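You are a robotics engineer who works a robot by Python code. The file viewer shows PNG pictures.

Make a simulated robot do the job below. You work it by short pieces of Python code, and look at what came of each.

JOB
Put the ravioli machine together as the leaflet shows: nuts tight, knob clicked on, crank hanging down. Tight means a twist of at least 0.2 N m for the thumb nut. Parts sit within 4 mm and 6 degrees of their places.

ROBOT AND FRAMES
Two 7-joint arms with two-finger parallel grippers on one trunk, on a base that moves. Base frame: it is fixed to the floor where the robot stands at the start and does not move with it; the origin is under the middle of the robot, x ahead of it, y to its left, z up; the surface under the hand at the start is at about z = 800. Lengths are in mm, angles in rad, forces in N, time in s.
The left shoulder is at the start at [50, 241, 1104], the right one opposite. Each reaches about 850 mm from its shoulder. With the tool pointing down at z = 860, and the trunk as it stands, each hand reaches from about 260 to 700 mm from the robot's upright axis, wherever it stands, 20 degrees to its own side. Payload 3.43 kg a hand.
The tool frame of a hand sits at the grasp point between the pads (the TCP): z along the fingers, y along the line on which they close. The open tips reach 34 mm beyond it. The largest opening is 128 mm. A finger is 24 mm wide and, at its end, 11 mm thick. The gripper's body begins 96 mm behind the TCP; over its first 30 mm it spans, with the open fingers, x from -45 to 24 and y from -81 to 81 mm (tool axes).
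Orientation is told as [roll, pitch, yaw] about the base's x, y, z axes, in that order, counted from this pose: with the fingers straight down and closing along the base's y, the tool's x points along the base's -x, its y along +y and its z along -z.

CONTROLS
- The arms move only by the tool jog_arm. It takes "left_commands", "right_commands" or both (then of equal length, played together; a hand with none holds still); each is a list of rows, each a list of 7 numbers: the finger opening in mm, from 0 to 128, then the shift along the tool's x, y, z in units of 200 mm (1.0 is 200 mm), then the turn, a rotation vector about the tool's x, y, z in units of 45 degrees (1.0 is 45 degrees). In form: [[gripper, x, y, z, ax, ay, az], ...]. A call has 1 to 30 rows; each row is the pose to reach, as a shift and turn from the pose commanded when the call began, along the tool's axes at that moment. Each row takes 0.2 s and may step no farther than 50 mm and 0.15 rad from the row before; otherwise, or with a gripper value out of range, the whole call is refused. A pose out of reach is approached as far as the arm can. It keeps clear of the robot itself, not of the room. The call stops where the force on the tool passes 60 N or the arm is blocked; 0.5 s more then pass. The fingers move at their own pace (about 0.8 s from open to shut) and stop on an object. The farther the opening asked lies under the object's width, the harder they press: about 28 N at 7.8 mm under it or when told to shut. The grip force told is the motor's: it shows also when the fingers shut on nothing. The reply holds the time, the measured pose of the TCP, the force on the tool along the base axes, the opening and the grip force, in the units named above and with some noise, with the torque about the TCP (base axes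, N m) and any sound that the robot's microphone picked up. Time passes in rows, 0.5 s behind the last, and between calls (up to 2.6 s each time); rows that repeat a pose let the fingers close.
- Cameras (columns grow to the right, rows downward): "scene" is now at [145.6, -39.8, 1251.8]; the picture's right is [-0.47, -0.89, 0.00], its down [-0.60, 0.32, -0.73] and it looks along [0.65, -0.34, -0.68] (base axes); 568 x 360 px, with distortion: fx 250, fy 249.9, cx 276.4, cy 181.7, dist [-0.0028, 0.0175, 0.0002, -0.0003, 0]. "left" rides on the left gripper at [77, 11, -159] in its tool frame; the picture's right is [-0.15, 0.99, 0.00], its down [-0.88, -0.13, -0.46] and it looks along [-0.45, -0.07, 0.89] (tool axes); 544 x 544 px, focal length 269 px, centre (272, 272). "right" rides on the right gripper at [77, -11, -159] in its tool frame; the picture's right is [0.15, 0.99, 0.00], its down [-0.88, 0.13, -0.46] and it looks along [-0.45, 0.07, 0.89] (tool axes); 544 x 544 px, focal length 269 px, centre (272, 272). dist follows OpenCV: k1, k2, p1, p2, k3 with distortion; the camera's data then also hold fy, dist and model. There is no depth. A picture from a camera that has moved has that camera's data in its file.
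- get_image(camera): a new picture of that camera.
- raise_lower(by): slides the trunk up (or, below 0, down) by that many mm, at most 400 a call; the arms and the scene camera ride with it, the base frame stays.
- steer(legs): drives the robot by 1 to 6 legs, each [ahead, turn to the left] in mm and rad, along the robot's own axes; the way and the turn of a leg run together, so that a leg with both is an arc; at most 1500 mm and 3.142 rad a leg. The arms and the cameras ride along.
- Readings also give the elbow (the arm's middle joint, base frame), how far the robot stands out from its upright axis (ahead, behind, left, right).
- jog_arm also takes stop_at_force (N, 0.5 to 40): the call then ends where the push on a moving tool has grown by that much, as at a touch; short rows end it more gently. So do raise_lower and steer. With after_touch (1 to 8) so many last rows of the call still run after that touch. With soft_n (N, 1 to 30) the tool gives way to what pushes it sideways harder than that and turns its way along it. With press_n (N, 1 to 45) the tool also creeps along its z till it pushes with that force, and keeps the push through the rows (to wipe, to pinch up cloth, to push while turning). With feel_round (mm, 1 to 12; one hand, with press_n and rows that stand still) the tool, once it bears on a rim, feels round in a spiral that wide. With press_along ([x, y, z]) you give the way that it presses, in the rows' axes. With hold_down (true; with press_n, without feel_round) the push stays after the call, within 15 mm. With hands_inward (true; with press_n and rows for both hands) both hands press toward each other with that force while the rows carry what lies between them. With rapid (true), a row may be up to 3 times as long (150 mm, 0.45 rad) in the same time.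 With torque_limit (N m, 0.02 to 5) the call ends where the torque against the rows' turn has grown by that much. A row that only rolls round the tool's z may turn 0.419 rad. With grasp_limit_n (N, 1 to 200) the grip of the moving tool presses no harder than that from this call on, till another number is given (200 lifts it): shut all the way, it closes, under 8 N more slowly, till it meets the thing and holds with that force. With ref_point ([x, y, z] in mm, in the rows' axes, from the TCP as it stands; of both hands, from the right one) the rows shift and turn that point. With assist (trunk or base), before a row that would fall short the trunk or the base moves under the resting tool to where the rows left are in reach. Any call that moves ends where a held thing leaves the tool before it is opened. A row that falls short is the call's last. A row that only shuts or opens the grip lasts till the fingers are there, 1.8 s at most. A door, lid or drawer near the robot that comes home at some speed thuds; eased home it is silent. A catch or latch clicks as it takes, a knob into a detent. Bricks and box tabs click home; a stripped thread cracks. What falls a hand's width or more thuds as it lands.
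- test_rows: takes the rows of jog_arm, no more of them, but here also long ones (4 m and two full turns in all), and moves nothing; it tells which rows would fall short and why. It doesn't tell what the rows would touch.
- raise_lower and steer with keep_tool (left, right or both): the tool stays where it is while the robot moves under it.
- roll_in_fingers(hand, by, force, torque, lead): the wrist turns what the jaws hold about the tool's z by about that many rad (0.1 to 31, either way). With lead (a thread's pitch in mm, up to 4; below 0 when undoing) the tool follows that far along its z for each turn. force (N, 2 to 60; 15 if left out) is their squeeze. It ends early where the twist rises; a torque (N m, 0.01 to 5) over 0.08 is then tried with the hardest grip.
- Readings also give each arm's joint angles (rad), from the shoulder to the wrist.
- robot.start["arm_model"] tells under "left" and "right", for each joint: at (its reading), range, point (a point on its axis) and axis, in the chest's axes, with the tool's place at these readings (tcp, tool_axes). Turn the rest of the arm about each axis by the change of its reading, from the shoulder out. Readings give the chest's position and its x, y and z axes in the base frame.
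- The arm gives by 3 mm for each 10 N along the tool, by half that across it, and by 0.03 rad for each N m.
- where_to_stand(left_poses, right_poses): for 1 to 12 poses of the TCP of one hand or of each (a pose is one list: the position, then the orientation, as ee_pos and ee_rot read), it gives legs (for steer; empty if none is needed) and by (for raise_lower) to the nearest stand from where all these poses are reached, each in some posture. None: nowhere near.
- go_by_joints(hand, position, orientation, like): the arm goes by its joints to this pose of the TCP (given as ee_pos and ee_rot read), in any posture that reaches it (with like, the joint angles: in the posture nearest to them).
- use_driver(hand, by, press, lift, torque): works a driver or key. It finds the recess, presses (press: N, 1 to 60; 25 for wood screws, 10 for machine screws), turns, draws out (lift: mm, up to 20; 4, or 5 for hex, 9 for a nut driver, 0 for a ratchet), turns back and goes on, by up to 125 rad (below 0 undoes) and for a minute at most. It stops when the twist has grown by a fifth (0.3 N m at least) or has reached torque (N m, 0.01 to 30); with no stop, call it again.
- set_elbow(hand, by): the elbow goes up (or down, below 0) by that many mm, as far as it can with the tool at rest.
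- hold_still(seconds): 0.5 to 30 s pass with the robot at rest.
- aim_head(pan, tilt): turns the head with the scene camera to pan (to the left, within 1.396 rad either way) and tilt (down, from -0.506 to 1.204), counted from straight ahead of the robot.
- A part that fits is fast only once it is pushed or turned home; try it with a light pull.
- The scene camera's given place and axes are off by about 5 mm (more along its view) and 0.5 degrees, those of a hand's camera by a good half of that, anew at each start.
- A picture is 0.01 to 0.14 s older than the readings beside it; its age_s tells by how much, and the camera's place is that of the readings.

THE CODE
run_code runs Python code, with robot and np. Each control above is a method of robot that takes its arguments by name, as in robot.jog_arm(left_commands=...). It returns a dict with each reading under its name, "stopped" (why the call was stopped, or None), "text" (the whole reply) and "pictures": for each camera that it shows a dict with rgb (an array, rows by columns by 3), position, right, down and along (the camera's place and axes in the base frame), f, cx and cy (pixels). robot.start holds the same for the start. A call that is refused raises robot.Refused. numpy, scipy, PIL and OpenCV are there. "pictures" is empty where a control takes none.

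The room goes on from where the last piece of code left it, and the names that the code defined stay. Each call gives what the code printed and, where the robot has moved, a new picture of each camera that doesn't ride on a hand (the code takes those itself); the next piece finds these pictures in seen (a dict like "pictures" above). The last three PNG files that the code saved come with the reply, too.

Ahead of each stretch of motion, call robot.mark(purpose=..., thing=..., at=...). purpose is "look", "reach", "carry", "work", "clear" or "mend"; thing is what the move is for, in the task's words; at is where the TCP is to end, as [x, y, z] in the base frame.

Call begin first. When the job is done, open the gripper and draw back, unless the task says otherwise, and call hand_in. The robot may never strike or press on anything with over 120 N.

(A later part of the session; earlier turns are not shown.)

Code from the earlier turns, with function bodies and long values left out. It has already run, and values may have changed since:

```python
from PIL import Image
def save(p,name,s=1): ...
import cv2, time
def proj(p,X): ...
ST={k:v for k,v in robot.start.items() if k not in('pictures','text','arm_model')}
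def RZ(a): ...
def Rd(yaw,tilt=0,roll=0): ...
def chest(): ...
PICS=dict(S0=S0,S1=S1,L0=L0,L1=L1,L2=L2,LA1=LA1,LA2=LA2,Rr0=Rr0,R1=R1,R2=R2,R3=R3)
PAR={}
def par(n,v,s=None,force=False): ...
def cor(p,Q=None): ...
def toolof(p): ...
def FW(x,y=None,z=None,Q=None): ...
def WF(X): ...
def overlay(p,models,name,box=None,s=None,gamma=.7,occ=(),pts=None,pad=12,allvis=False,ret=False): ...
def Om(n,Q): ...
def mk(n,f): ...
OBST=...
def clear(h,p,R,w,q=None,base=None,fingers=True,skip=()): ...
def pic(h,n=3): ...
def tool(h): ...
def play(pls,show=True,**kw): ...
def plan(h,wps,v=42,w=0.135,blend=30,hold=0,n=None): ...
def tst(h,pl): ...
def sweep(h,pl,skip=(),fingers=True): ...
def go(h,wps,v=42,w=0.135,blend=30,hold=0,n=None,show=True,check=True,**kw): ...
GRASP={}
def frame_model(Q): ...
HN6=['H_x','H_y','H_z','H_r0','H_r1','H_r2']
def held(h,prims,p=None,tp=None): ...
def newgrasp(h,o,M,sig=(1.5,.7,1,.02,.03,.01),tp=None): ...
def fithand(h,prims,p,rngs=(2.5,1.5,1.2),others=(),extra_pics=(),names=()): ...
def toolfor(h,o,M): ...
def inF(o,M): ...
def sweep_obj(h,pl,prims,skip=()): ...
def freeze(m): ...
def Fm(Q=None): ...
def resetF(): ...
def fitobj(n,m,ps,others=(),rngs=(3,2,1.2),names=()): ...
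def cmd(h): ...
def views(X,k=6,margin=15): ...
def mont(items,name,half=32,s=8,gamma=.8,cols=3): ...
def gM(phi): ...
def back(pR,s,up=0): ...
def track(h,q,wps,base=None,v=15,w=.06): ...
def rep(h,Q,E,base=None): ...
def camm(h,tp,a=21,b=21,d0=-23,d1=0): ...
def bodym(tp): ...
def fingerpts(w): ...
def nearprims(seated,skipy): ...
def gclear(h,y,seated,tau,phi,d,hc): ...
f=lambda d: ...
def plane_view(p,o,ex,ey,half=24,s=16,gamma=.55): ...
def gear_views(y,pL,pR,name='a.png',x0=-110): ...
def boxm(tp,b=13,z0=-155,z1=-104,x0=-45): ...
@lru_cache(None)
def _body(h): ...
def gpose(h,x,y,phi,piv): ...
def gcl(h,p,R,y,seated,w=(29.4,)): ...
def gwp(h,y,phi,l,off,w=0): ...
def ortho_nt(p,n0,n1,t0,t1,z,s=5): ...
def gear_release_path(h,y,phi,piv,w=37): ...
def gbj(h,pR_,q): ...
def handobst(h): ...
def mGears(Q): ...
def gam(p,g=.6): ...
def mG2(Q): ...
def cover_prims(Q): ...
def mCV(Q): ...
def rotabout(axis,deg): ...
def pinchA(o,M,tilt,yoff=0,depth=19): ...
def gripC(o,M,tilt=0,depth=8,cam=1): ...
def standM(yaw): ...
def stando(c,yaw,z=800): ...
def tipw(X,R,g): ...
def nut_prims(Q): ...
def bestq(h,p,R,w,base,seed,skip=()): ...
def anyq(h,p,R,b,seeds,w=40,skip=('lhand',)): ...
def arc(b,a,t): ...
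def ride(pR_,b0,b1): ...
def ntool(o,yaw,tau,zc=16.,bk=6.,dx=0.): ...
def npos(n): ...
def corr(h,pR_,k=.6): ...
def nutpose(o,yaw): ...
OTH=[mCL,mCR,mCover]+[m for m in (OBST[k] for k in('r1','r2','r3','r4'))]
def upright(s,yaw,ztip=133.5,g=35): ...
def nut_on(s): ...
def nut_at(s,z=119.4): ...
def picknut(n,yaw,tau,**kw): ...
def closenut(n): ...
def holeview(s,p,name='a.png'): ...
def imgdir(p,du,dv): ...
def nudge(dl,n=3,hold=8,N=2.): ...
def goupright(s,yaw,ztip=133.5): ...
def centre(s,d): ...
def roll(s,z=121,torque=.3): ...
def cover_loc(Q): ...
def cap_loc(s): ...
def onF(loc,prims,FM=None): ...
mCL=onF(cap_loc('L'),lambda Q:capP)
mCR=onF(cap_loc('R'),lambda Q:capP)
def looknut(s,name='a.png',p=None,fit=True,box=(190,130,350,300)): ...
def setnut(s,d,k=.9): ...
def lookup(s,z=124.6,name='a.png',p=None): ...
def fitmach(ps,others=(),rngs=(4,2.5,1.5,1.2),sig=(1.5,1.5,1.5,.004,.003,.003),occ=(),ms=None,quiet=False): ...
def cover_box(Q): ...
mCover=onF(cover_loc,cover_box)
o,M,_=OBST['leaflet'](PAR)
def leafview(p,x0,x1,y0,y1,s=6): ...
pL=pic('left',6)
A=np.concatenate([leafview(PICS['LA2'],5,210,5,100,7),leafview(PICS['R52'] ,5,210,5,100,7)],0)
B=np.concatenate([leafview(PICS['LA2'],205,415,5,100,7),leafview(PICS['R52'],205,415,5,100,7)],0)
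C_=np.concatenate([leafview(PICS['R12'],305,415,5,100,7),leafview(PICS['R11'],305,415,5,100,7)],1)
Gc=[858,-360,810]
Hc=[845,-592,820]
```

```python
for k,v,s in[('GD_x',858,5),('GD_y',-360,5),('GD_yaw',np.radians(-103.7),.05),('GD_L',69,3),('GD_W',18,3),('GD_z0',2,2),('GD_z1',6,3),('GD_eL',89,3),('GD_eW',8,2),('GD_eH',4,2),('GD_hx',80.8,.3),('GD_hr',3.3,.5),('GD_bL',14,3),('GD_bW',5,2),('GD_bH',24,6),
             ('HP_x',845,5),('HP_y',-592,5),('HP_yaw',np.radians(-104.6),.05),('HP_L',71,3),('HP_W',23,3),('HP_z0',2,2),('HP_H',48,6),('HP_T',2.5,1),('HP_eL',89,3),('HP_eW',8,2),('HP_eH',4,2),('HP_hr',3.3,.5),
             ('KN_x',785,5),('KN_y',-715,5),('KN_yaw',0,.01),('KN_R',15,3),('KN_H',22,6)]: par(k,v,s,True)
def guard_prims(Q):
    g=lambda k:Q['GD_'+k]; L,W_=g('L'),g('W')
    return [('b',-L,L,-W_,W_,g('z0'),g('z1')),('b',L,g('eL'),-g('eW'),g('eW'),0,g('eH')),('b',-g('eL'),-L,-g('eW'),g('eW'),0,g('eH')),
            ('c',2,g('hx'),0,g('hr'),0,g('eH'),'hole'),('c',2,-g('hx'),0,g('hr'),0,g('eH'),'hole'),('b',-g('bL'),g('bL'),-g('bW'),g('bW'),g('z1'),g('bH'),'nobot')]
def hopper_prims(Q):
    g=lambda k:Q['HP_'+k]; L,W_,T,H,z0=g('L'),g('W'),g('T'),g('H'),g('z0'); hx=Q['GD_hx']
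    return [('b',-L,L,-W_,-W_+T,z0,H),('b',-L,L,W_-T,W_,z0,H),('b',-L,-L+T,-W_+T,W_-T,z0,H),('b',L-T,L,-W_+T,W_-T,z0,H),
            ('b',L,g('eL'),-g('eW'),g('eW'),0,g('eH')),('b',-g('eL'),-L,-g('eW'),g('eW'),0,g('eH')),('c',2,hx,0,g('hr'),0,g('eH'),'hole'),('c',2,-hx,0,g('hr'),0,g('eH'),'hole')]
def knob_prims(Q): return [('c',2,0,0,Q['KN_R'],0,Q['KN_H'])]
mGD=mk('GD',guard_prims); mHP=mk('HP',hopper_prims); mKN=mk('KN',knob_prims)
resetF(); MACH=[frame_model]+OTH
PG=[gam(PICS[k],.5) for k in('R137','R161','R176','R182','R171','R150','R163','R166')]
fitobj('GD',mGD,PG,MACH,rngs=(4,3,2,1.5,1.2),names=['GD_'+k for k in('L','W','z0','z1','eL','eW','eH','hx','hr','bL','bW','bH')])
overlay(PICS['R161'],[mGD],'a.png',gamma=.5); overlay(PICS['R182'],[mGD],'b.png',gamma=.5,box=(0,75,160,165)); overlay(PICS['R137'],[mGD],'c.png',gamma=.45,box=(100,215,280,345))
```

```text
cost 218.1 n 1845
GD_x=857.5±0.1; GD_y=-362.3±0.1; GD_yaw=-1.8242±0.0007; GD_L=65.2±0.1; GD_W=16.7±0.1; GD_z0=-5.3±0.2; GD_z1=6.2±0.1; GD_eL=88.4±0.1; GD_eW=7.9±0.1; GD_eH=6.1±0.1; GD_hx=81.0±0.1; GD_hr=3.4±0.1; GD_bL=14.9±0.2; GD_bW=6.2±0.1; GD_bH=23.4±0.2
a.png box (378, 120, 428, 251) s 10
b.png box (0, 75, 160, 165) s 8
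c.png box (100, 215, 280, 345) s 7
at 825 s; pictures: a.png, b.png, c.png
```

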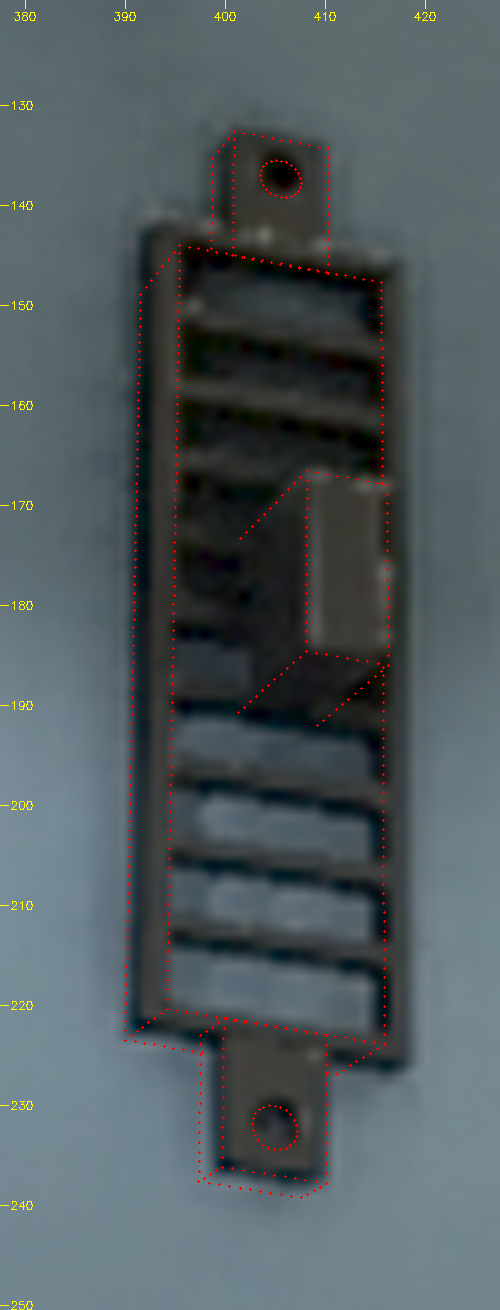

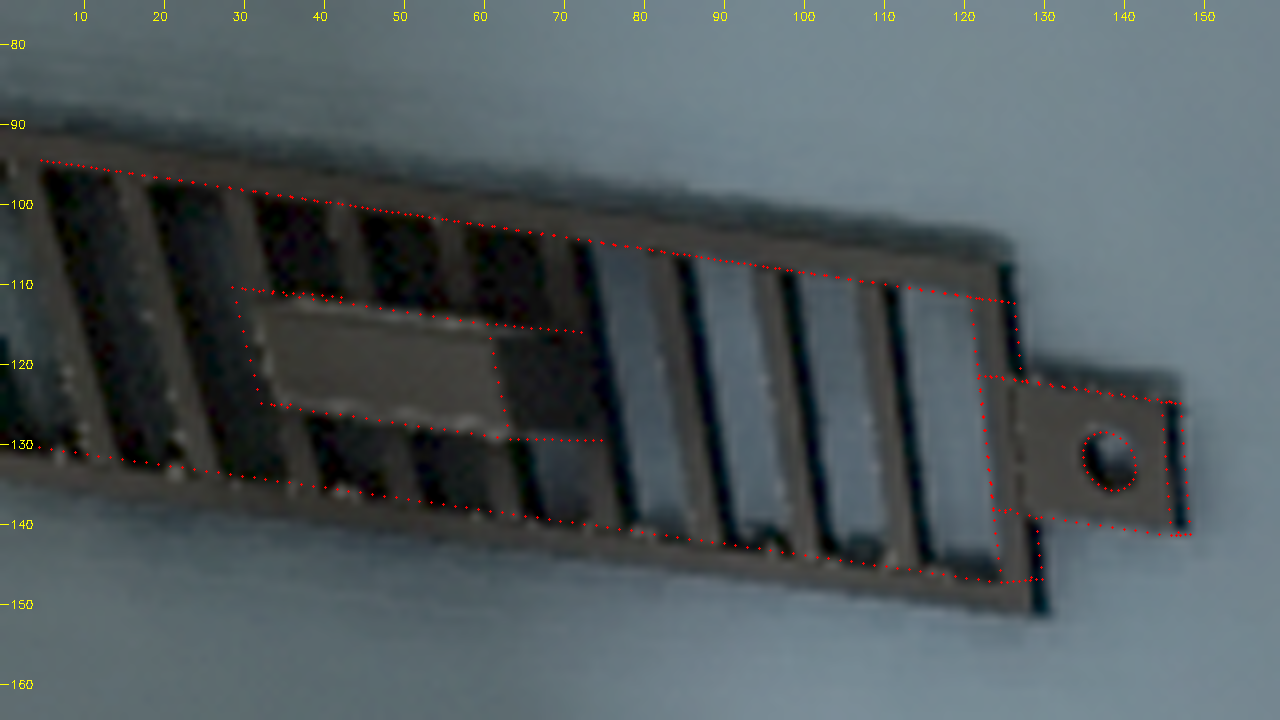

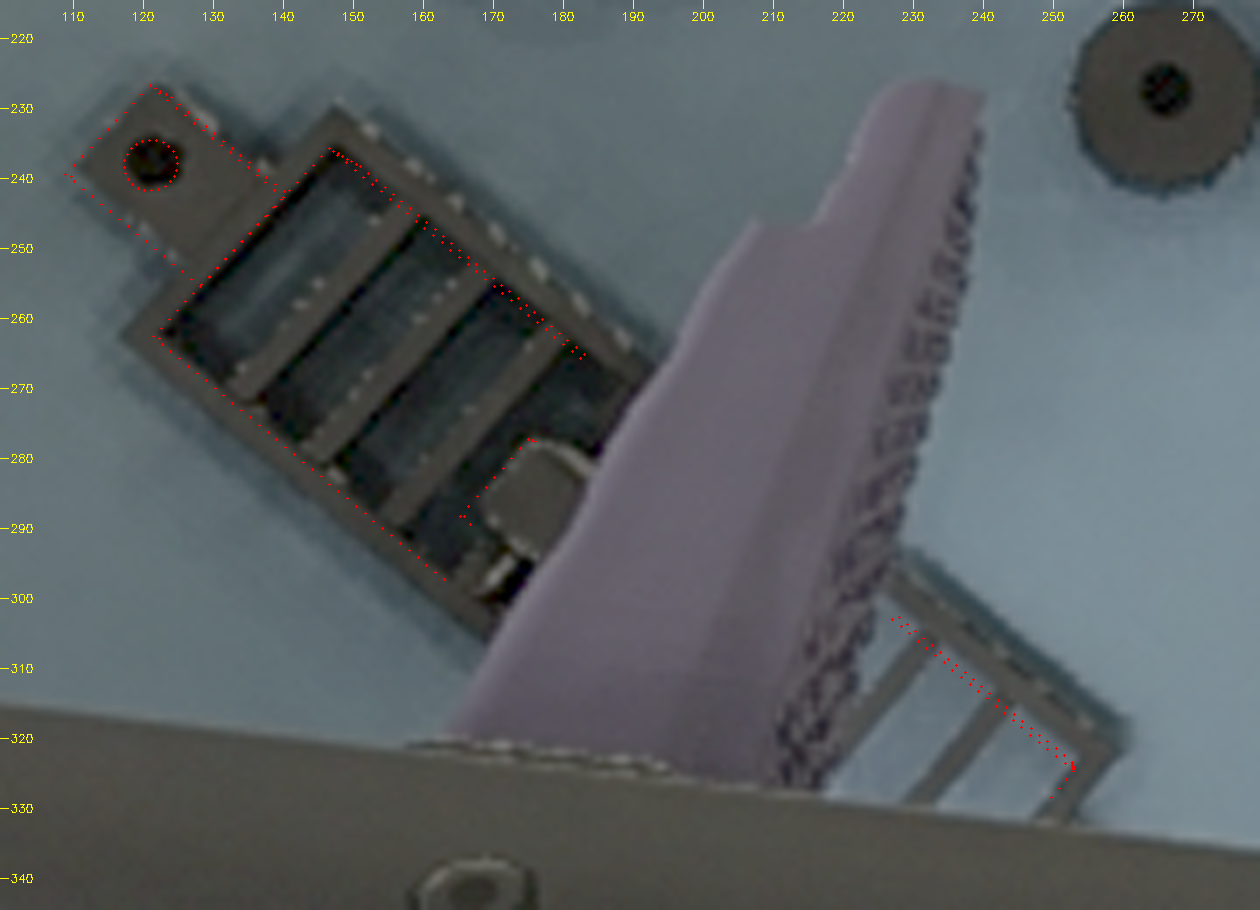

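```python
for k,v,s in[('GD_L',69.2,2),('GD_W',20.5,2),('GD_T',4,1),('GD_z0',2,1),('GD_z1',6.2,2),('GD_eH',4.5,1.5),('GD_e0',0,.8),('GD_p',13.3,1),('GD_t',2,.5),('GD_bL',13,2),('GD_bW',5.5,1.5),('GD_bH',23.4,3)]: par(k,v,s,True)
def guard_prims(Q):
    g=lambda k:Q['GD_'+k]; L,W_,T,z0,z1=g('L'),g('W'),g('T'),g('z0'),g('z1')
    P=[('b',-L,L,-W_,-W_+T,z0,z1),('b',-L,L,W_-T,W_,z0,z1),('b',-L,-L+T,-W_+T,W_-T,z0,z1),('b',L-T,L,-W_+T,W_-T,z0,z1)]
    P+=[('b',i*g('p')-g('t'),i*g('p')+g('t'),-W_+T,W_-T,z0,z1) for i in range(-4,5)]
    return P+[('b',L,g('eL'),-g('eW'),g('eW'),g('e0'),g('eH')),('b',-g('eL'),-L,-g('eW'),g('eW'),g('e0'),g('eH')),
            ('c',2,g('hx'),0,g('hr'),0,g('eH'),'hole'),('c',2,-g('hx'),0,g('hr'),0,g('eH'),'hole'),('b',-g('bL'),g('bL'),-g('bW'),g('bW'),z1,g('bH'),'nobot')]
mGD=mk('GD',guard_prims)
fitobj('GD',mGD,PG,MACH,rngs=(1.8,1.5,1.2),names=['GD_'+k for k in('L','W','T','z0','z1','eL','eW','eH','e0','hx','hr','bL','bW','bH','p','t')])
overlay(PICS['R161'],[mGD],'a.png',gamma=.5); overlay(PICS['R182'],[mGD],'b.png',gamma=.5,box=(0,75,160,165))
PH=[gam(PICS[k],.7) for k in('R182','R140','R146','R150','R171','R144','R176','R161')]
fitobj('HP',mHP,PH,MACH,rngs=(5,3,2,1.5,1.2),names=['HP_'+k for k in('L','W','z0','H','T','eL','eW','eH','hr')])
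overlay(PICS['R140'],[mHP],'c.png',gamma=.6)
```

```text
cost 565.9 n 4938
GD_x=857.5±0.0; GD_y=-362.2±0.0; GD_yaw=-1.8236±0.0006; GD_L=69.3±0.1; GD_W=21.1±0.0; GD_T=4.5±0.1; GD_z0=2.6±0.1; GD_z1=5.6±0.1; GD_eL=88.9±0.1; GD_eW=8.0±0.1; GD_eH=6.0±0.1; GD_e0=2.2±0.3; GD_hx=81.0±0.1; GD_hr=3.4±0.1; GD_bL=14.3±0.2; GD_bW=6.3±0.1; GD_bH=23.6±0.2; GD_p=13.1±0.0; GD_t=2.0±0.0
a.png box (377, 120, 430, 251) s 10
b.png box (0, 75, 160, 165) s 8
cost 141.7 n 2638
HP_x=844.9±0.0; HP_y=-595.1±0.1; HP_yaw=-1.8313±0.0005; HP_L=68.8±0.1; HP_W=22.9±0.0; HP_z0=2.6±0.2; HP_H=41.9±0.1; HP_T=3.0±0.0; HP_eL=88.3±0.2; HP_eW=8.1±0.1; HP_eH=7.0±0.2; HP_hr=3.3±0.1
c.png box (297, 59, 388, 213) s 9
at 825 s; pictures: a.png, b.png, c.png
```

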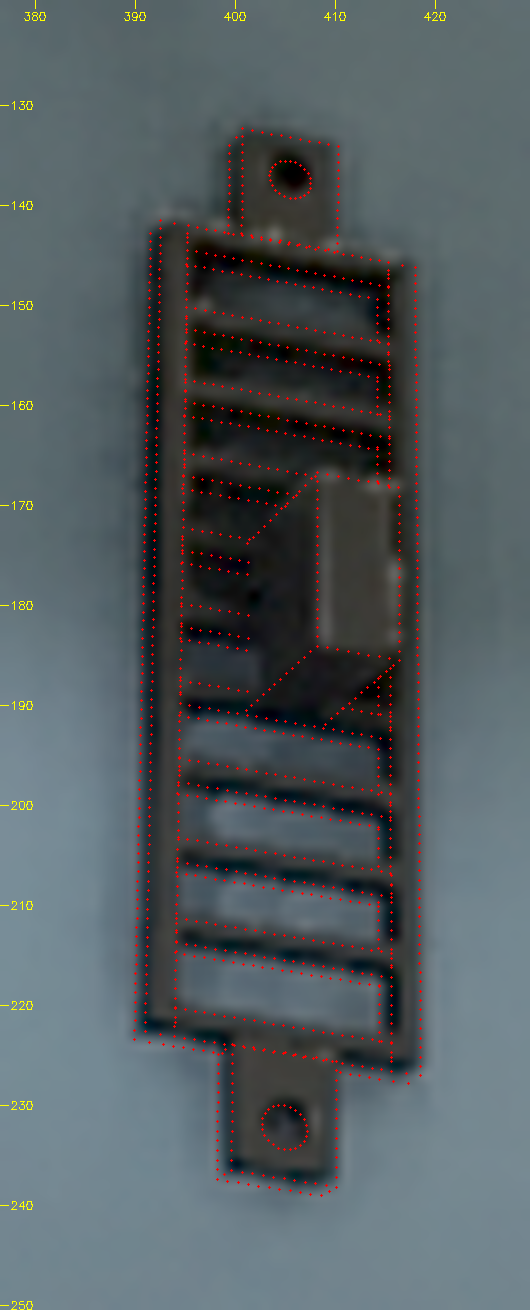

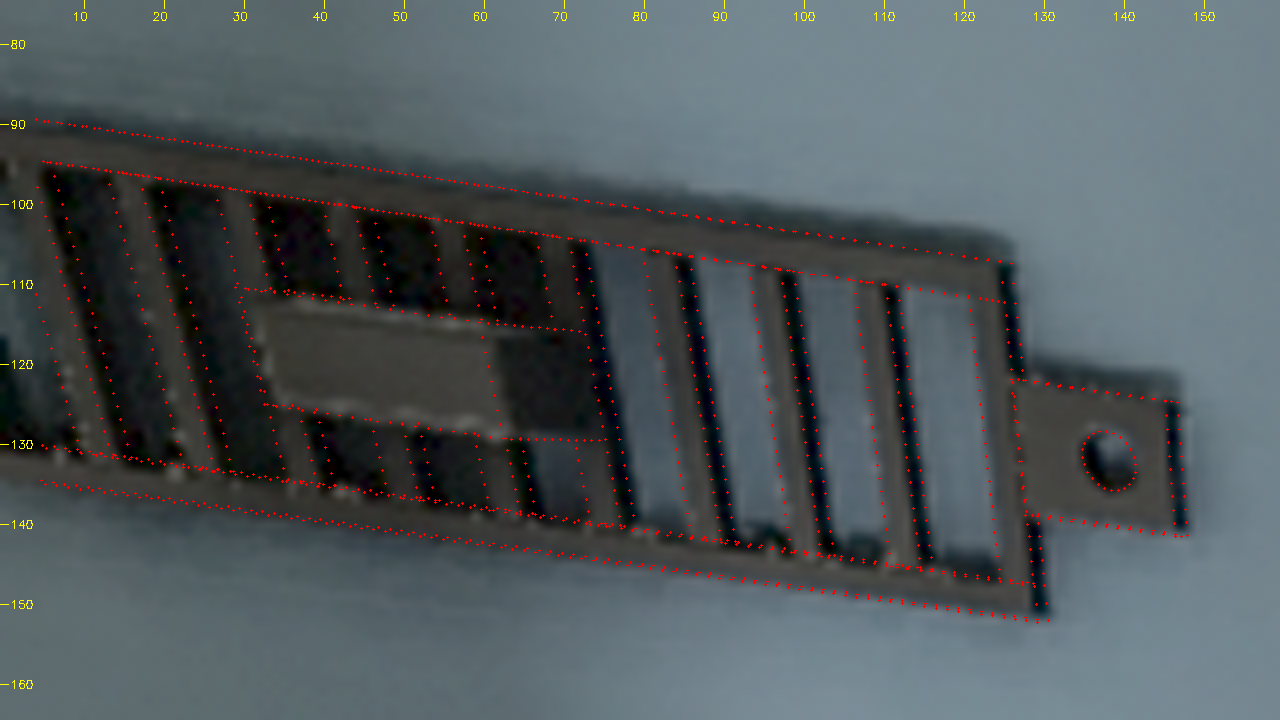

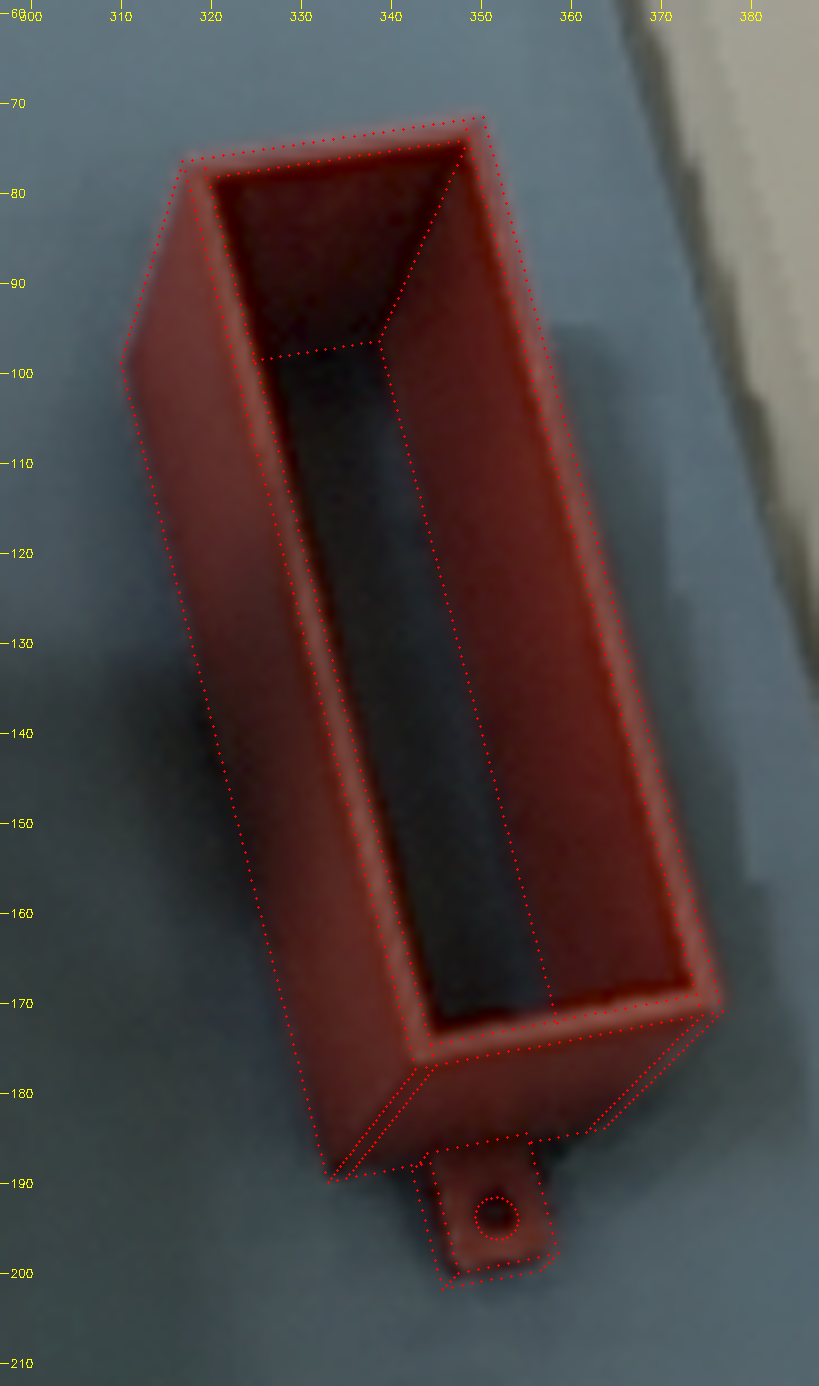

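```python
PAR['GD_e0']=0.5
OBST['guard']=mGD; OBST['hopper']=mHP
fitobj('KN',mKN,[gam(PICS[k],.7) for k in('R182','R140','R144','R145','R141')],MACH,rngs=(4,2.5,1.5),names=['KN_R','KN_H']); OBST['knob']=mKN
def leantool(o,yaw,tau,h0,zc):
    "tool leaning toward yaw by tau whose lowest finger corner is h0 along and zc above o"
    R=Rd(180+yaw,-tau); hd=np.array([np.cos(np.radians(yaw)),np.sin(np.radians(yaw)),0])
    return np.array(o,float)+hd*h0+[0,0,zc]-R@np.array([-12,0,34.]),R
def gyaw(n): return np.degrees(PAR[n+'_yaw'])+180
q0=np.array(ST['right_joint angles']); sh=chest()[0]+chest()[1]@[50,-241,0]; print(sh)
sd=[np.array([1.3,.55,-1.5,.8,-1.2,.7,-.8]),np.array([1.5,1.5,-1.6,1.8,-1.2,1.2,-.7])]
for n,taus,h0,zc,w,tgt in(('GD',(25,30,35,40),-4,8.5,30,FW(0,-34.6,119.4)),('HP',(10,15,20,25,30,35),-9,24,62,FW(0,34.0,119.4))):
    for t in taus:
        G=leantool(npos(n),gyaw(n),t,h0,zc); r_=anyq('right',*G,None,sd,w); T=leantool(tgt,60,t,h0,zc); r2=anyq('right',*T,None,sd,w)
        print(n,t,round(np.linalg.norm(G[0]-236*G[1][:,2]-sh)),None if r_ is None else (r_[3],r_[4].round(2),f(clear('right',*G,w,r_[4]))),'\n      ',r2[3],r2[4].round(2),f(clear('right',*T,w,r2[4])))
```

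```text
cost 9.2 n 56
KN_x=785.9±0.3; KN_y=-717.5±0.4; KN_yaw=-0.0001±0.0500; KN_R=15.2±0.3; KN_H=16.0±1.1
[ 257.13 -565.75 1155.6 ]
GD 25 590 (np.float64(0.56), array([ 1.54,  0.56, -2.01,  0.66, -0.84,  1.  , -0.99]), {'table': 8.5, 'guard': 2.9}) 
       0.34 [ 2.49  1.95 -2.2   2.18 -1.56  1.53 -0.28] {'r2': 7.7, 'r1': 7.7, 'r3': 22.5}
GD 30 584 (np.float64(0.61), array([ 1.52,  0.63, -1.96,  0.74, -0.81,  0.94, -1.03]), {'table': 8.5, 'guard': 2.9}) 
       0.33 [ 2.59  2.08 -2.23  2.19 -1.58  1.56 -0.35] {'r2': 7.7, 'r1': 7.7, 'r3': 22.5}
GD 35 579 (np.float64(0.46), array([ 1.56,  0.67, -2.1 ,  0.79, -0.58,  0.85, -1.16]), {'table': 8.5, 'guard': 2.9}) 
       0.32 [ 2.45  2.12 -2.13  2.19 -1.53  1.45 -0.42] {'r2': 7.7, 'r1': 7.7, 'r3': 22.5}
GD 40 575 (np.float64(0.34), array([ 1.58,  0.69, -2.23,  0.82, -0.32,  0.78, -1.34]), {'table': 8.5, 'guard': 2.9, 'cover': 41.9}) 
       0.32 [ 0.72  2.15 -1.12  2.19 -0.73  0.55 -0.97] {'r2': 7.7, 'r1': 7.7, 'r3': 22.5, 'nFR': 41.1}
HP 10 584 (np.float64(0.21), array([ 1.74,  0.84, -2.35,  0.73, -0.81,  1.17, -1.19]), {'frame': 41.1, 'wall': 27.1, 'table': 24.0, 'hopper': 8.1, 'cover': 42.8, 'nRL': 32.1}) 
       0.44 [ 2.29  1.55 -2.12  1.83 -1.46  1.57 -0.33] {'r2': 24.7, 'r1': 41.5, 'r3': 28.0, 'r4': 27.8}
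HP 15 582 (np.float64(0.26), array([ 1.73,  0.9 , -2.3 ,  0.75, -0.77,  1.15, -1.24]), {'frame': 41.9, 'wall': 27.2, 'table': 24.0, 'hopper': 8.1, 'cover': 43.9, 'nRL': 33.6}) 
       0.59 [ 0.78  1.66 -0.67  1.86 -1.38  1.42 -0.38] {'r2': 24.7, 'r1': 41.5, 'r3': 28.0, 'r4': 27.8}
HP 20 581 (np.float64(0.31), array([ 1.7 ,  0.95, -2.25,  0.76, -0.73,  1.13, -1.3 ]), {'frame': 42.8, 'wall': 27.3, 'table': 24.0, 'hopper': 8.1, 'cover': 44.7, 'nRL': 36.3}) 
       0.63 [ 1.42  1.7  -1.29  1.88 -1.37  1.37 -0.43] {'r2': 24.7, 'r1': 41.5, 'r3': 28.0, 'r4': 27.8}
HP 25 581 (np.float64(0.37), array([ 1.67,  1.  , -2.19,  0.76, -0.67,  1.12, -1.38]), {'frame': 43.7, 'wall': 27.3, 'table': 24.0, 'hopper': 8.1, 'nRL': 41.0}) 
       0.61 [ 1.96  1.77 -1.77  1.9  -1.39  1.37 -0.47] {'r2': 24.7, 'r1': 41.5, 'r3': 28.0, 'r4': 27.8}
HP 30 583 (np.float64(0.21), array([ 1.7 ,  1.  , -2.36,  0.74, -0.43,  1.09, -1.51]), {'frame': 44.7, 'wall': 27.4, 'table': 24.0, 'hopper': 8.1}) 
       0.6 [ 2.13  1.85 -1.91  1.91 -1.38  1.35 -0.52] {'r2': 24.7, 'r1': 41.5, 'r3': 28.0, 'r4': 27.8}
HP 35 586 (np.float64(0.26), array([ 1.65,  1.03, -2.3 ,  0.71, -0.34,  1.11, -1.6 ]), {'wall': 27.5, 'table': 24.0, 'hopper': 8.1}) 
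       0.59 [ 2.06  1.9  -1.87  1.92 -1.32  1.27 -0.6 ] {'r2': 24.7, 'r1': 41.5, 'r3': 28.0, 'r4': 27.8}
at 825 s; pictures: none, as the robot has not moved
```

```python
pc,Rc=cmd('right'); g=ST['right_width']
G=leantool(npos('GD'),gyaw('GD'),33,-4,9.0); H=back(G,30,16)
wps=[(pc+[0,0,34],Rc,g),(np.array([795.,-490,975]),Rd(180+40,-20),32),(*H,32)]
Q,E,pl_=track('right',q0,wps+[G]); print(rep('right',Q,E))
pl=plan('right',wps,v=42,blend=28); print(f(sweep('right',pl[1:])),f(clear('right',*G,32,Q[-1])),len(pl),tst('right',pl+[(*G,32)]))
c={}
for (p_,R_,_),q in zip(pl_[3:],Q[3:]):
    for k,v in clear('right',p_,R_,32,q,fingers=False).items(): c[k]=min(c.get(k,1e9),v)
print(f(c))
w2=[(G[0]+[0,0,40],G[1]),leantool([790,-440,960],70,33,-4,9),leantool([650,-550,965],62,33,-4,9),leantool(FW(0,-34.6,140),60,33,-4,9)]
Q2,E,_=track('right',Q[-1],w2); print(rep('right',Q2,E))
```

```text
end [ 1.11  0.62 -0.86  0.77 -1.67  1.22 -0.94] elb [ 545. -616. 1050.] marg 0.05 maxstep 0.11 min|j6| 1.22 maxj2 1.07 err 0.0
{'frame': 21.7, 'r4': 43.3, 'capL': 32.9, 'gears': 40.3, 'guard': 28.9, 'cover': 22.3, 'nRL': 14.0} {'table': 9.0, 'guard': 3.4} 15 every row is in reach
{}
end [ 0.9   2.06 -1.03  2.19 -1.05  0.83 -0.58] elb [ 288. -862. 1245.] marg 0.32 maxstep 0.08 min|j6| 0.83 maxj2 2.06 err 0.0
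at 825 s; pictures: scene
```

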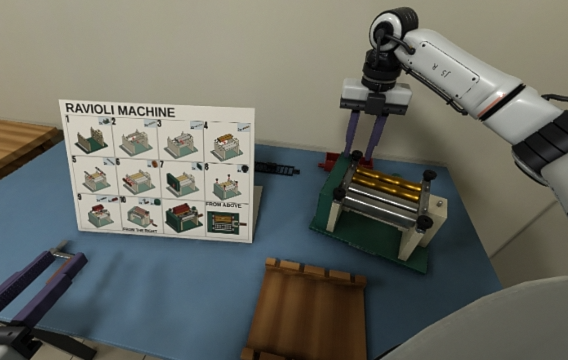

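```python
robot.mark(purpose='reach',thing='guard',at=[float(x) for x in G[0]])
r=play({'right':pl},grasp_limit_n=7); print(ST['right_joint angles'],ST['right_elbow'])
p=pic('right'); fitobj('GD',mGD,[gam(p,.5)],rngs=(2,1.5,1.2)); overlay(p,[mGD],'a.png',gamma=.5,pad=25)
```

```text
R t 828.9 p [848.5, -389.8, 887.3] r [0.002, 0.577, -1.825] F [0.3, 0.2, 0.9] T [0.0, -0.01, 0.0] w 32.1 g 0.0 stop: None
   > right joints allow a turn about the tool's z of: [3.84, -2.094]
   > stops so far: 1
   err [-0.43  0.96  0.58] [-1.59 -0.43 -3.31]
[1.159, 0.716, -0.927, 0.899, -1.607, 1.258, -0.867] [542.7, -641.4, 1068.2]
cost 81.5 n 1055
GD_x=858.6±0.0; GD_y=-362.9±0.0; GD_yaw=-1.8202±0.0010
a.png box (211, 134, 321, 355) s 6
at 829 s; pictures: scene, a.png
```

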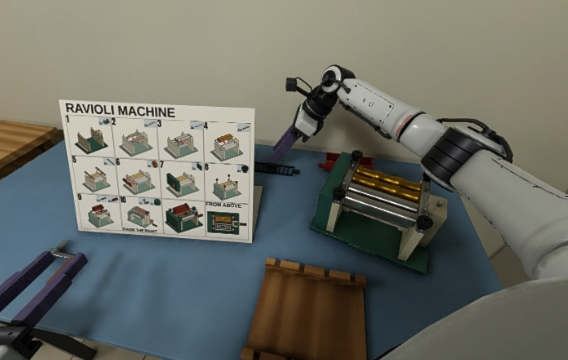

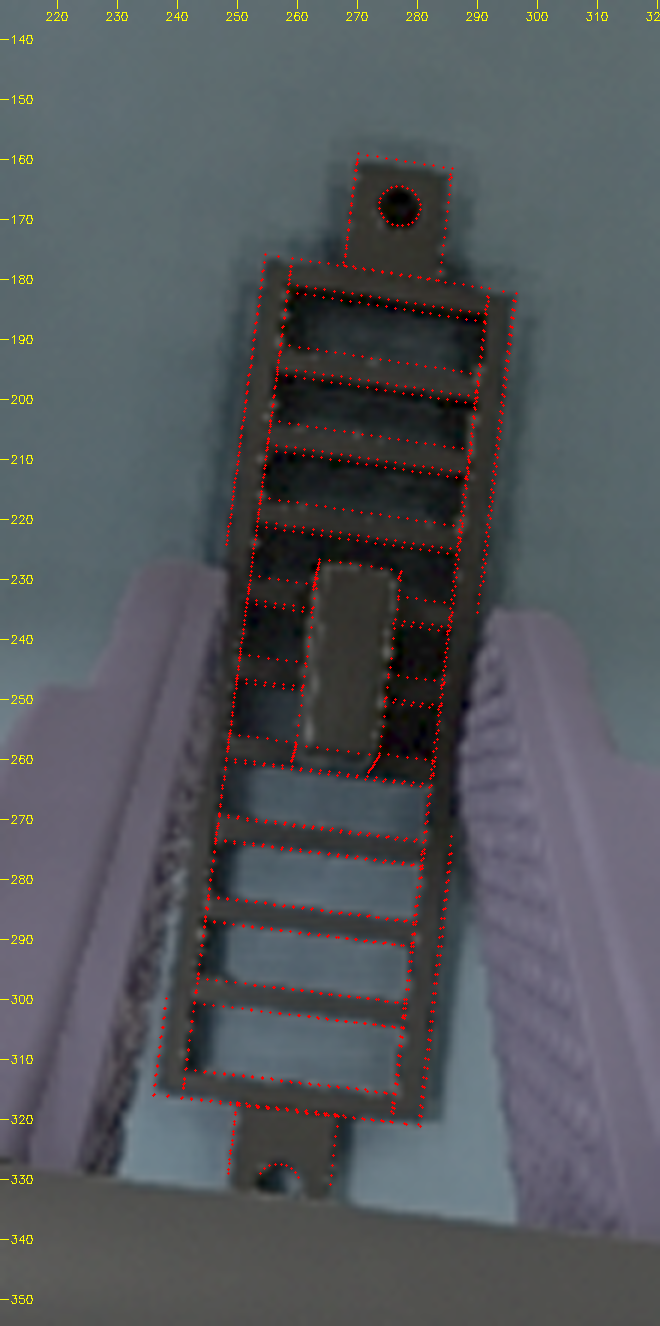

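```python
pGh=p
G=leantool(npos('GD'),gyaw('GD'),33,-4,9.2); a=corr('right',G,.5)
r=go('right',[(*a,28)],v=16)
p=pic('right'); fitobj('GD',mGD,[gam(p,.5)],rngs=(2,1.5,1.2)); tp,tR=toolof(p); c=tR.T@(npos('GD')+[0,0,16]-tp); print('block in tool',c,'corner height',(tp+tR@[-12,0,34])[2]-800)
assert abs(c[1])<2
pc,Rc=cmd('right'); r=play({'right':[(pc+tR[:,1]*c[1]*.6,Rc,0)]},grasp_limit_n=7)
p=pic('right'); fitobj('GD',mGD,[gam(p,.5)],rngs=(2,1.5,1.2)); overlay(p,[mGD],'a.png',gamma=.5,pad=25)
o,M=Om('GD',PAR); newgrasp('right',o,M,sig=(1,.6,1,.01,.02,.008),tp=toolof(p)); print(GRASP['right'])
```

```text
R t 830.6 p [856.5, -376.6, 843.4] r [-0.002, 0.579, -1.816] F [-1.0, -0.7, -0.2] T [-0.02, 0.01, -0.02] w 29.5 g 0.0 stop: None
   > right joints allow a turn about the tool's z of: [3.84, -1.92]
   > stops so far: 1
   err [-0.43  0.65  0.04] [0.29 1.99 1.26]
cost 72.5 n 888
GD_x=857.5±0.1; GD_y=-362.3±0.0; GD_yaw=-1.8217±0.0011
block in tool [-4.59 -0.94 30.41] corner height 8.95354982593949
R t 832.2 p [854.4, -374.2, 844.2] r [-0.002, 0.579, -1.816] F [-0.6, -0.5, -0.2] T [-0.03, -0.03, 0.01] w 11.2 g 10.8 stop: None
   > right joints allow a turn about the tool's z of: [3.84, -1.92]
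   > stops so far: 1
   err [ 0.98  2.2  -0.12] [ 0.74 -0.14  2.08]
cost 46.8 n 531
GD_x=859.6±0.1; GD_y=-361.4±0.1; GD_yaw=-1.8126±0.0028
a.png box (217, 125, 326, 349) s 6
(array([-13.65,   0.47,  43.43]), array([[-0.84,  0.  ,  0.55],
       [ 0.  ,  1.  , -0.  ],
       [-0.55,  0.  , -0.84]]))
at 832 s; pictures: scene, a.png
```

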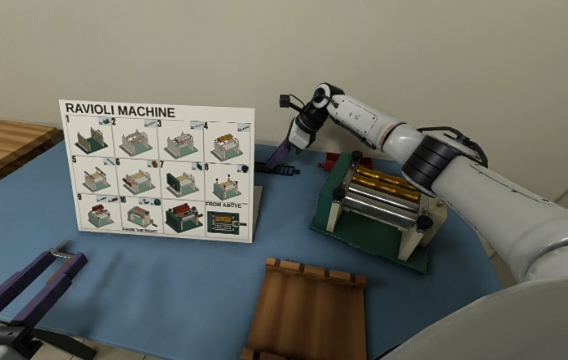

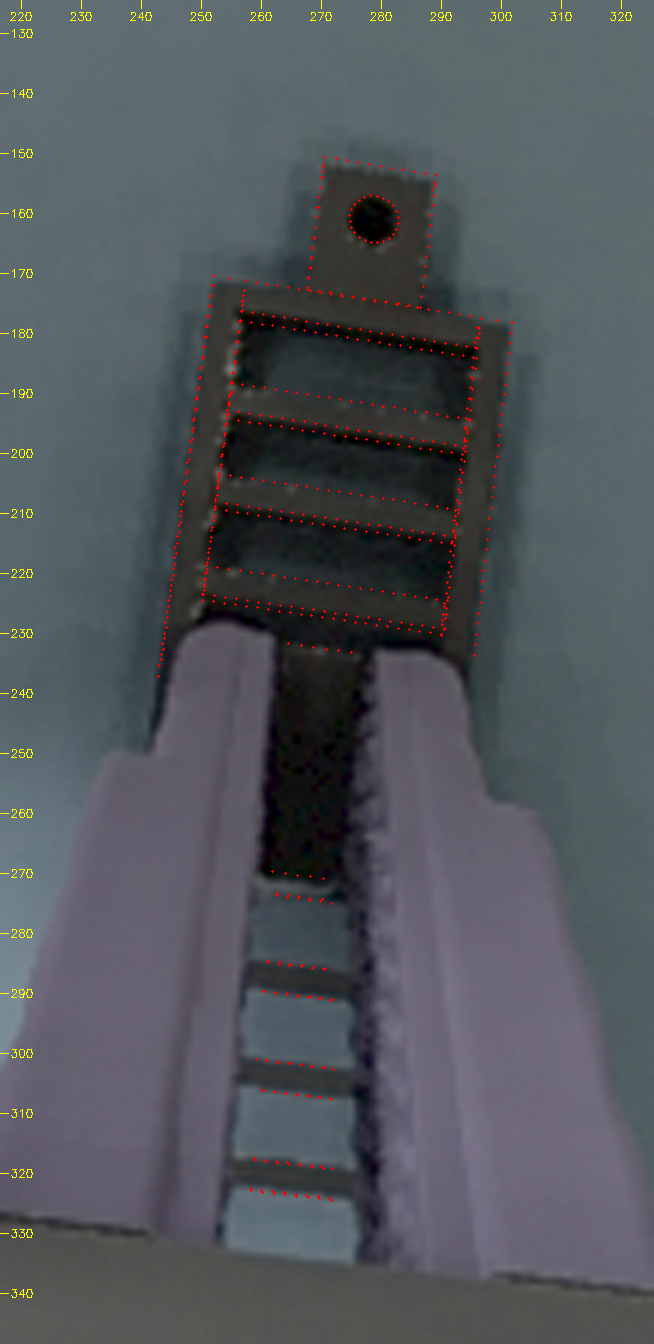

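```python
resetF(); MF_=Fm()[1]; pc,Rc=cmd('right')
GT=(0.35,-34.6,119.4)
o,M=Om('GD',PAR)
wps=[(pc+[0,0,45],Rc,0),toolfor('right',np.array([800,-425,955.]),RZ(8)@MF_),toolfor('right',FW(-45,-25,168),MF_),toolfor('right',FW(GT[0],GT[1],160),MF_),toolfor('right',FW(GT[0],GT[1],136.5),MF_)]
pl=plan('right',wps,v=40,blend=22)
Q,E,_=track('right',np.array(ST['right_joint angles']),wps); print(rep('right',Q,E))
c1=f(sweep('right',pl[1:],skip=('guard',))); c2=f(sweep_obj('right',pl[1:],guard_prims,skip=('guard',))); print(c1,c2,tst('right',pl),len(pl))
for x in pl: print(WF(x[0]+x[1]@GRASP['right'][0]).round(),f(sweep_obj('right',[x],guard_prims,skip=('guard',))))
```

```text
end [ 1.01  2.04 -1.11  2.19 -1.11  0.87 -0.54] elb [ 287. -866. 1229.] marg 0.32 maxstep 0.08 min|j6| 0.87 maxj2 2.04 err 0.0
{'r2': 25.4, 'r1': 25.2} {'frame': 15.5, 'table': 38.3, 'r2': 17.7, 'r1': 17.5, 'r3': 32.1, 'r4': 42.5, 'capR': 7.6, 'capL': 7.6, 'gears': 17.3, 'cover': 10.9, 'nFR': 8.9, 'nFL': 9.3, 'nRL': 27.5} every row is in reach 14
[-317.   71.   10.] {'table': 10.1}
[-315.   71.   38.] {'table': 38.3}
[-298.   67.   70.] {}
[-275.   61.  100.] {}
[-253.   56.  131.] {'cover': 44.0}
[-227.   48.  154.] {'cover': 33.2}
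[-192.   34.  158.] {'frame': 38.9, 'capL': 34.9, 'gears': 38.1, 'cover': 32.3, 'nRL': 27.5}
[-157.   20.  160.] {'frame': 39.2, 'r3': 40.7, 'r4': 42.5, 'capL': 31.4, 'gears': 40.4, 'cover': 34.7, 'nRL': 28.3}
[-121.    6.  163.] {'r3': 43.4, 'capL': 36.1, 'gears': 44.9, 'cover': 39.3, 'nRL': 41.2}
[-86.  -8. 165.] {'capL': 38.5, 'cover': 41.7, 'nFL': 42.6}
[-51. -22. 167.] {'capL': 40.2, 'cover': 41.4, 'nFL': 34.9}
[-14. -32. 163.] {'frame': 36.7, 'r2': 43.0, 'r1': 43.7, 'capR': 33.8, 'capL': 33.6, 'gears': 42.7, 'cover': 36.9, 'nFR': 32.3, 'nFL': 26.9}
[  0. -35. 146.] {'frame': 24.0, 'r2': 27.1, 'r1': 26.9, 'r3': 39.4, 'capR': 17.2, 'capL': 17.2, 'gears': 26.7, 'cover': 20.5, 'nFR': 12.7, 'nFL': 12.9}
[  0. -35. 136.] {'frame': 15.5, 'r2': 17.7, 'r1': 17.5, 'r3': 32.1, 'capR': 7.6, 'capL': 7.6, 'gears': 17.3, 'cover': 10.9, 'nFR': 8.9, 'nFL': 9.3}
at 832 s; pictures: scene
```

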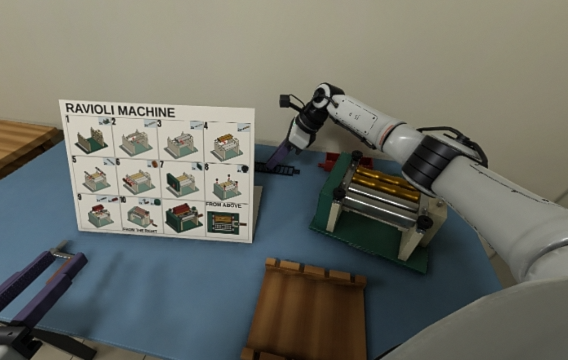

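```python
robot.mark(purpose='carry',thing='guard',at=[float(x) for x in toolfor('right',FW(*GT),MF_)[0]])
r=play({'right':pl},grasp_limit_n=22)
def lookpart(prims,tgt,name='a.png',box=(180,110,370,345),gm=.5,p=None,fit=True,others=()):
    p=p or pic('right'); resetF()
    m=fithand('right',prims,gam(p,gm),rngs=(1.8,1.2)) if fit else held('right',prims,p)
    fitmach([p],[freeze(m),*others],rngs=(3,2,1.5,1.2))
    o,M,_=m(PAR); a,b=inF(o,M); print('part - place',a-np.array(tgt),'angles',b,'ears',WF(o-81*M[:,0]),WF(o+81*M[:,0]))
    if name: overlay(p,[m,frame_model,mCL,mCR,mCover],name,box=box,gamma=.55)
    return p
p=lookpart(guard_prims,GT); save(gam(p),'r.png',2)
```

```text
R t 835.5 p [600.8, -595.2, 979.5] r [-0.001, 0.575, -2.101] F [-0.6, 0.6, 0.0] T [0.01, 0.02, -0.02] w 11.1 g 18.3 stop: None
   > right joints allow a turn about the tool's z of: [4.712, -2.443]
   > stops so far: 1
   err [1.23 2.39 0.54] [ 0.35  3.27 -1.9 ]
cost 51.2 n 542
H_x=-1.0±0.1; H_y=0.2±0.1; H_z=1.7±0.3; H_r0=0.0034±0.0077; H_r1=0.0134±0.0048; H_r2=-0.0031±0.0046
frame shift [-0.14  0.53  1.12 -0.51  0.62 -0.48] med res [(84, 0.22), (126, 0.22), (165, 0.19)]
part - place [-2.29  0.31 14.56] angles [-0.27  0.72  0.17] ears [-82.94 -34.53 134.98] [ 79.05 -34.05 132.94]
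a.png box (180, 110, 370, 345) s 5
at 835 s; pictures: scene, a.png, r.png
```

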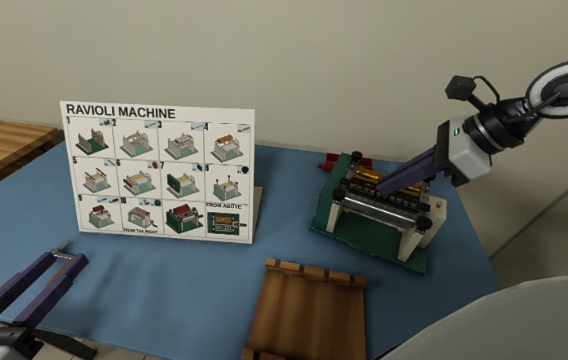

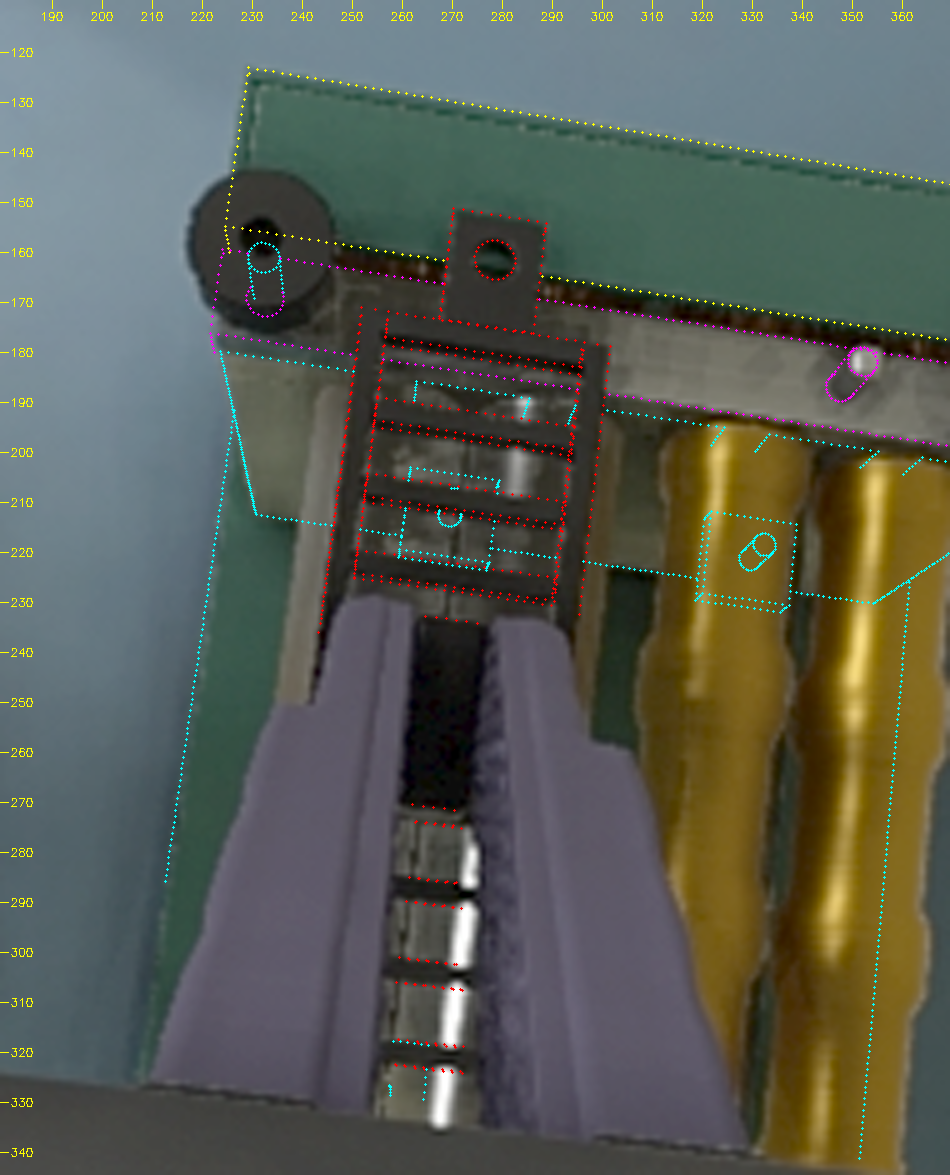

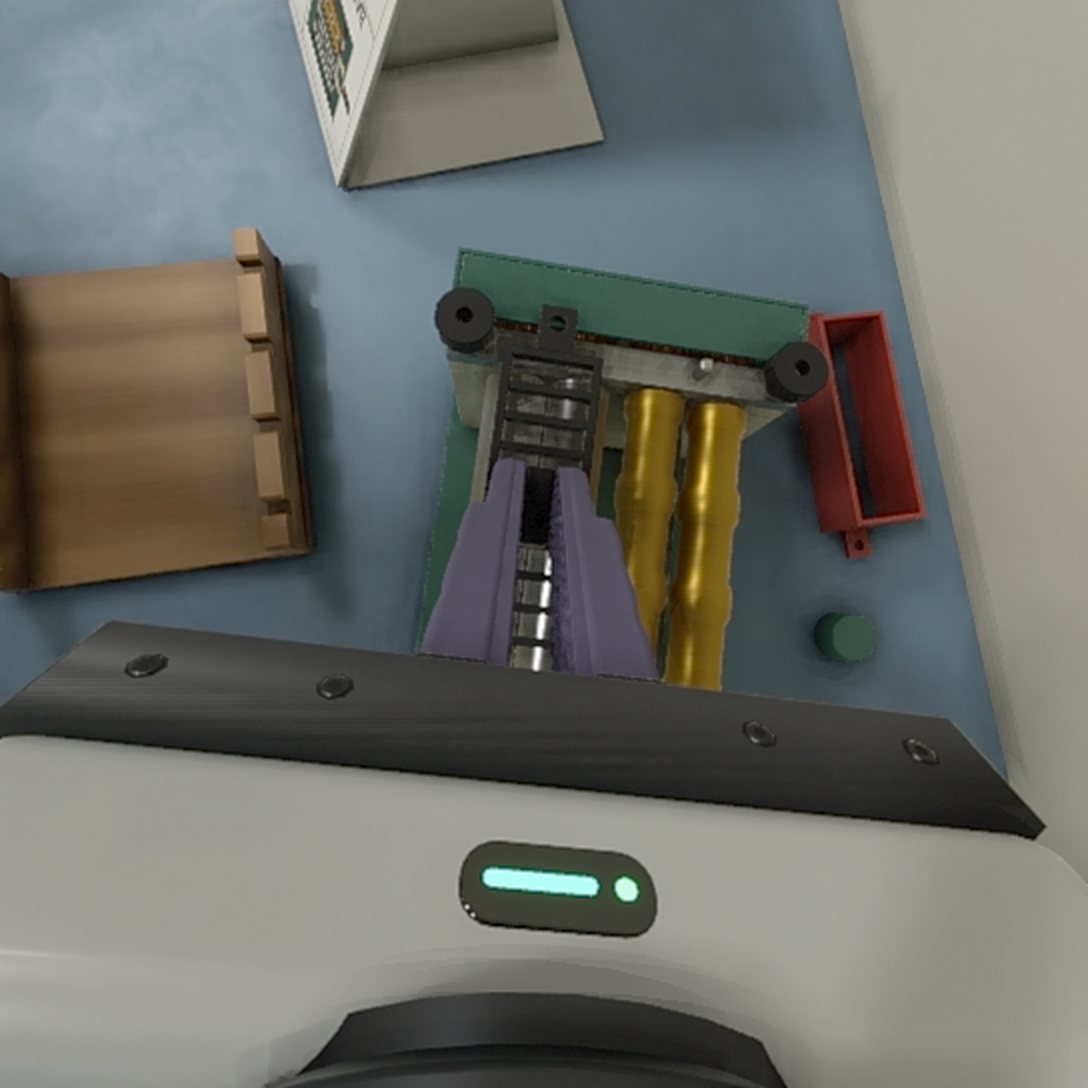

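```python
pGv=p
for n,s in zip(HN6,(.25,.5,.25,.004,.003,.006)): par(n,0,s,True)
p=lookpart(guard_prims,GT,p=pGv,name=None)
for n in HN6: PAR[n]=0.
p=lookpart(guard_prims,GT,p=pGv,name=None,fit=False)
S=pic('scene'); resetF(); overlay(S,[held('right',guard_prims,tp=tool('right')),mCR,mCL],'b.png',box=(335,170,450,235),gamma=.5)
print(WF(mCL(PAR)[0])[:2],WF(mCR(PAR)[0])[:2])
```

```text
cost 55.8 n 536
H_x=-0.4±0.1; H_y=0.2±0.1; H_z=0.4±0.2; H_r0=0.0014±0.0037; H_r1=-0.0009±0.0024; H_r2=-0.0046±0.0032
frame shift [-0.14  0.53  1.13 -0.5   0.62 -0.49] med res [(84, 0.22), (126, 0.22), (165, 0.19)]
part - place [-2.08  0.34 15.97] angles [-0.13 -0.1   0.18] ears [-82.73 -34.52 135.24] [ 79.27 -34.   135.51]
frame shift [-0.14  0.53  1.13 -0.5   0.62 -0.49] med res [(84, 0.22), (126, 0.22), (165, 0.19)]
part - place [-2.2   0.16 16.51] angles [-0.21 -0.05 -0.08] ears [-82.85 -34.32 135.85] [ 79.15 -34.55 135.98]
b.png box (335, 170, 450, 235) s 12
[-80.35  -0.47] [81.03 -0.12]
at 835 s; pictures: b.png
```

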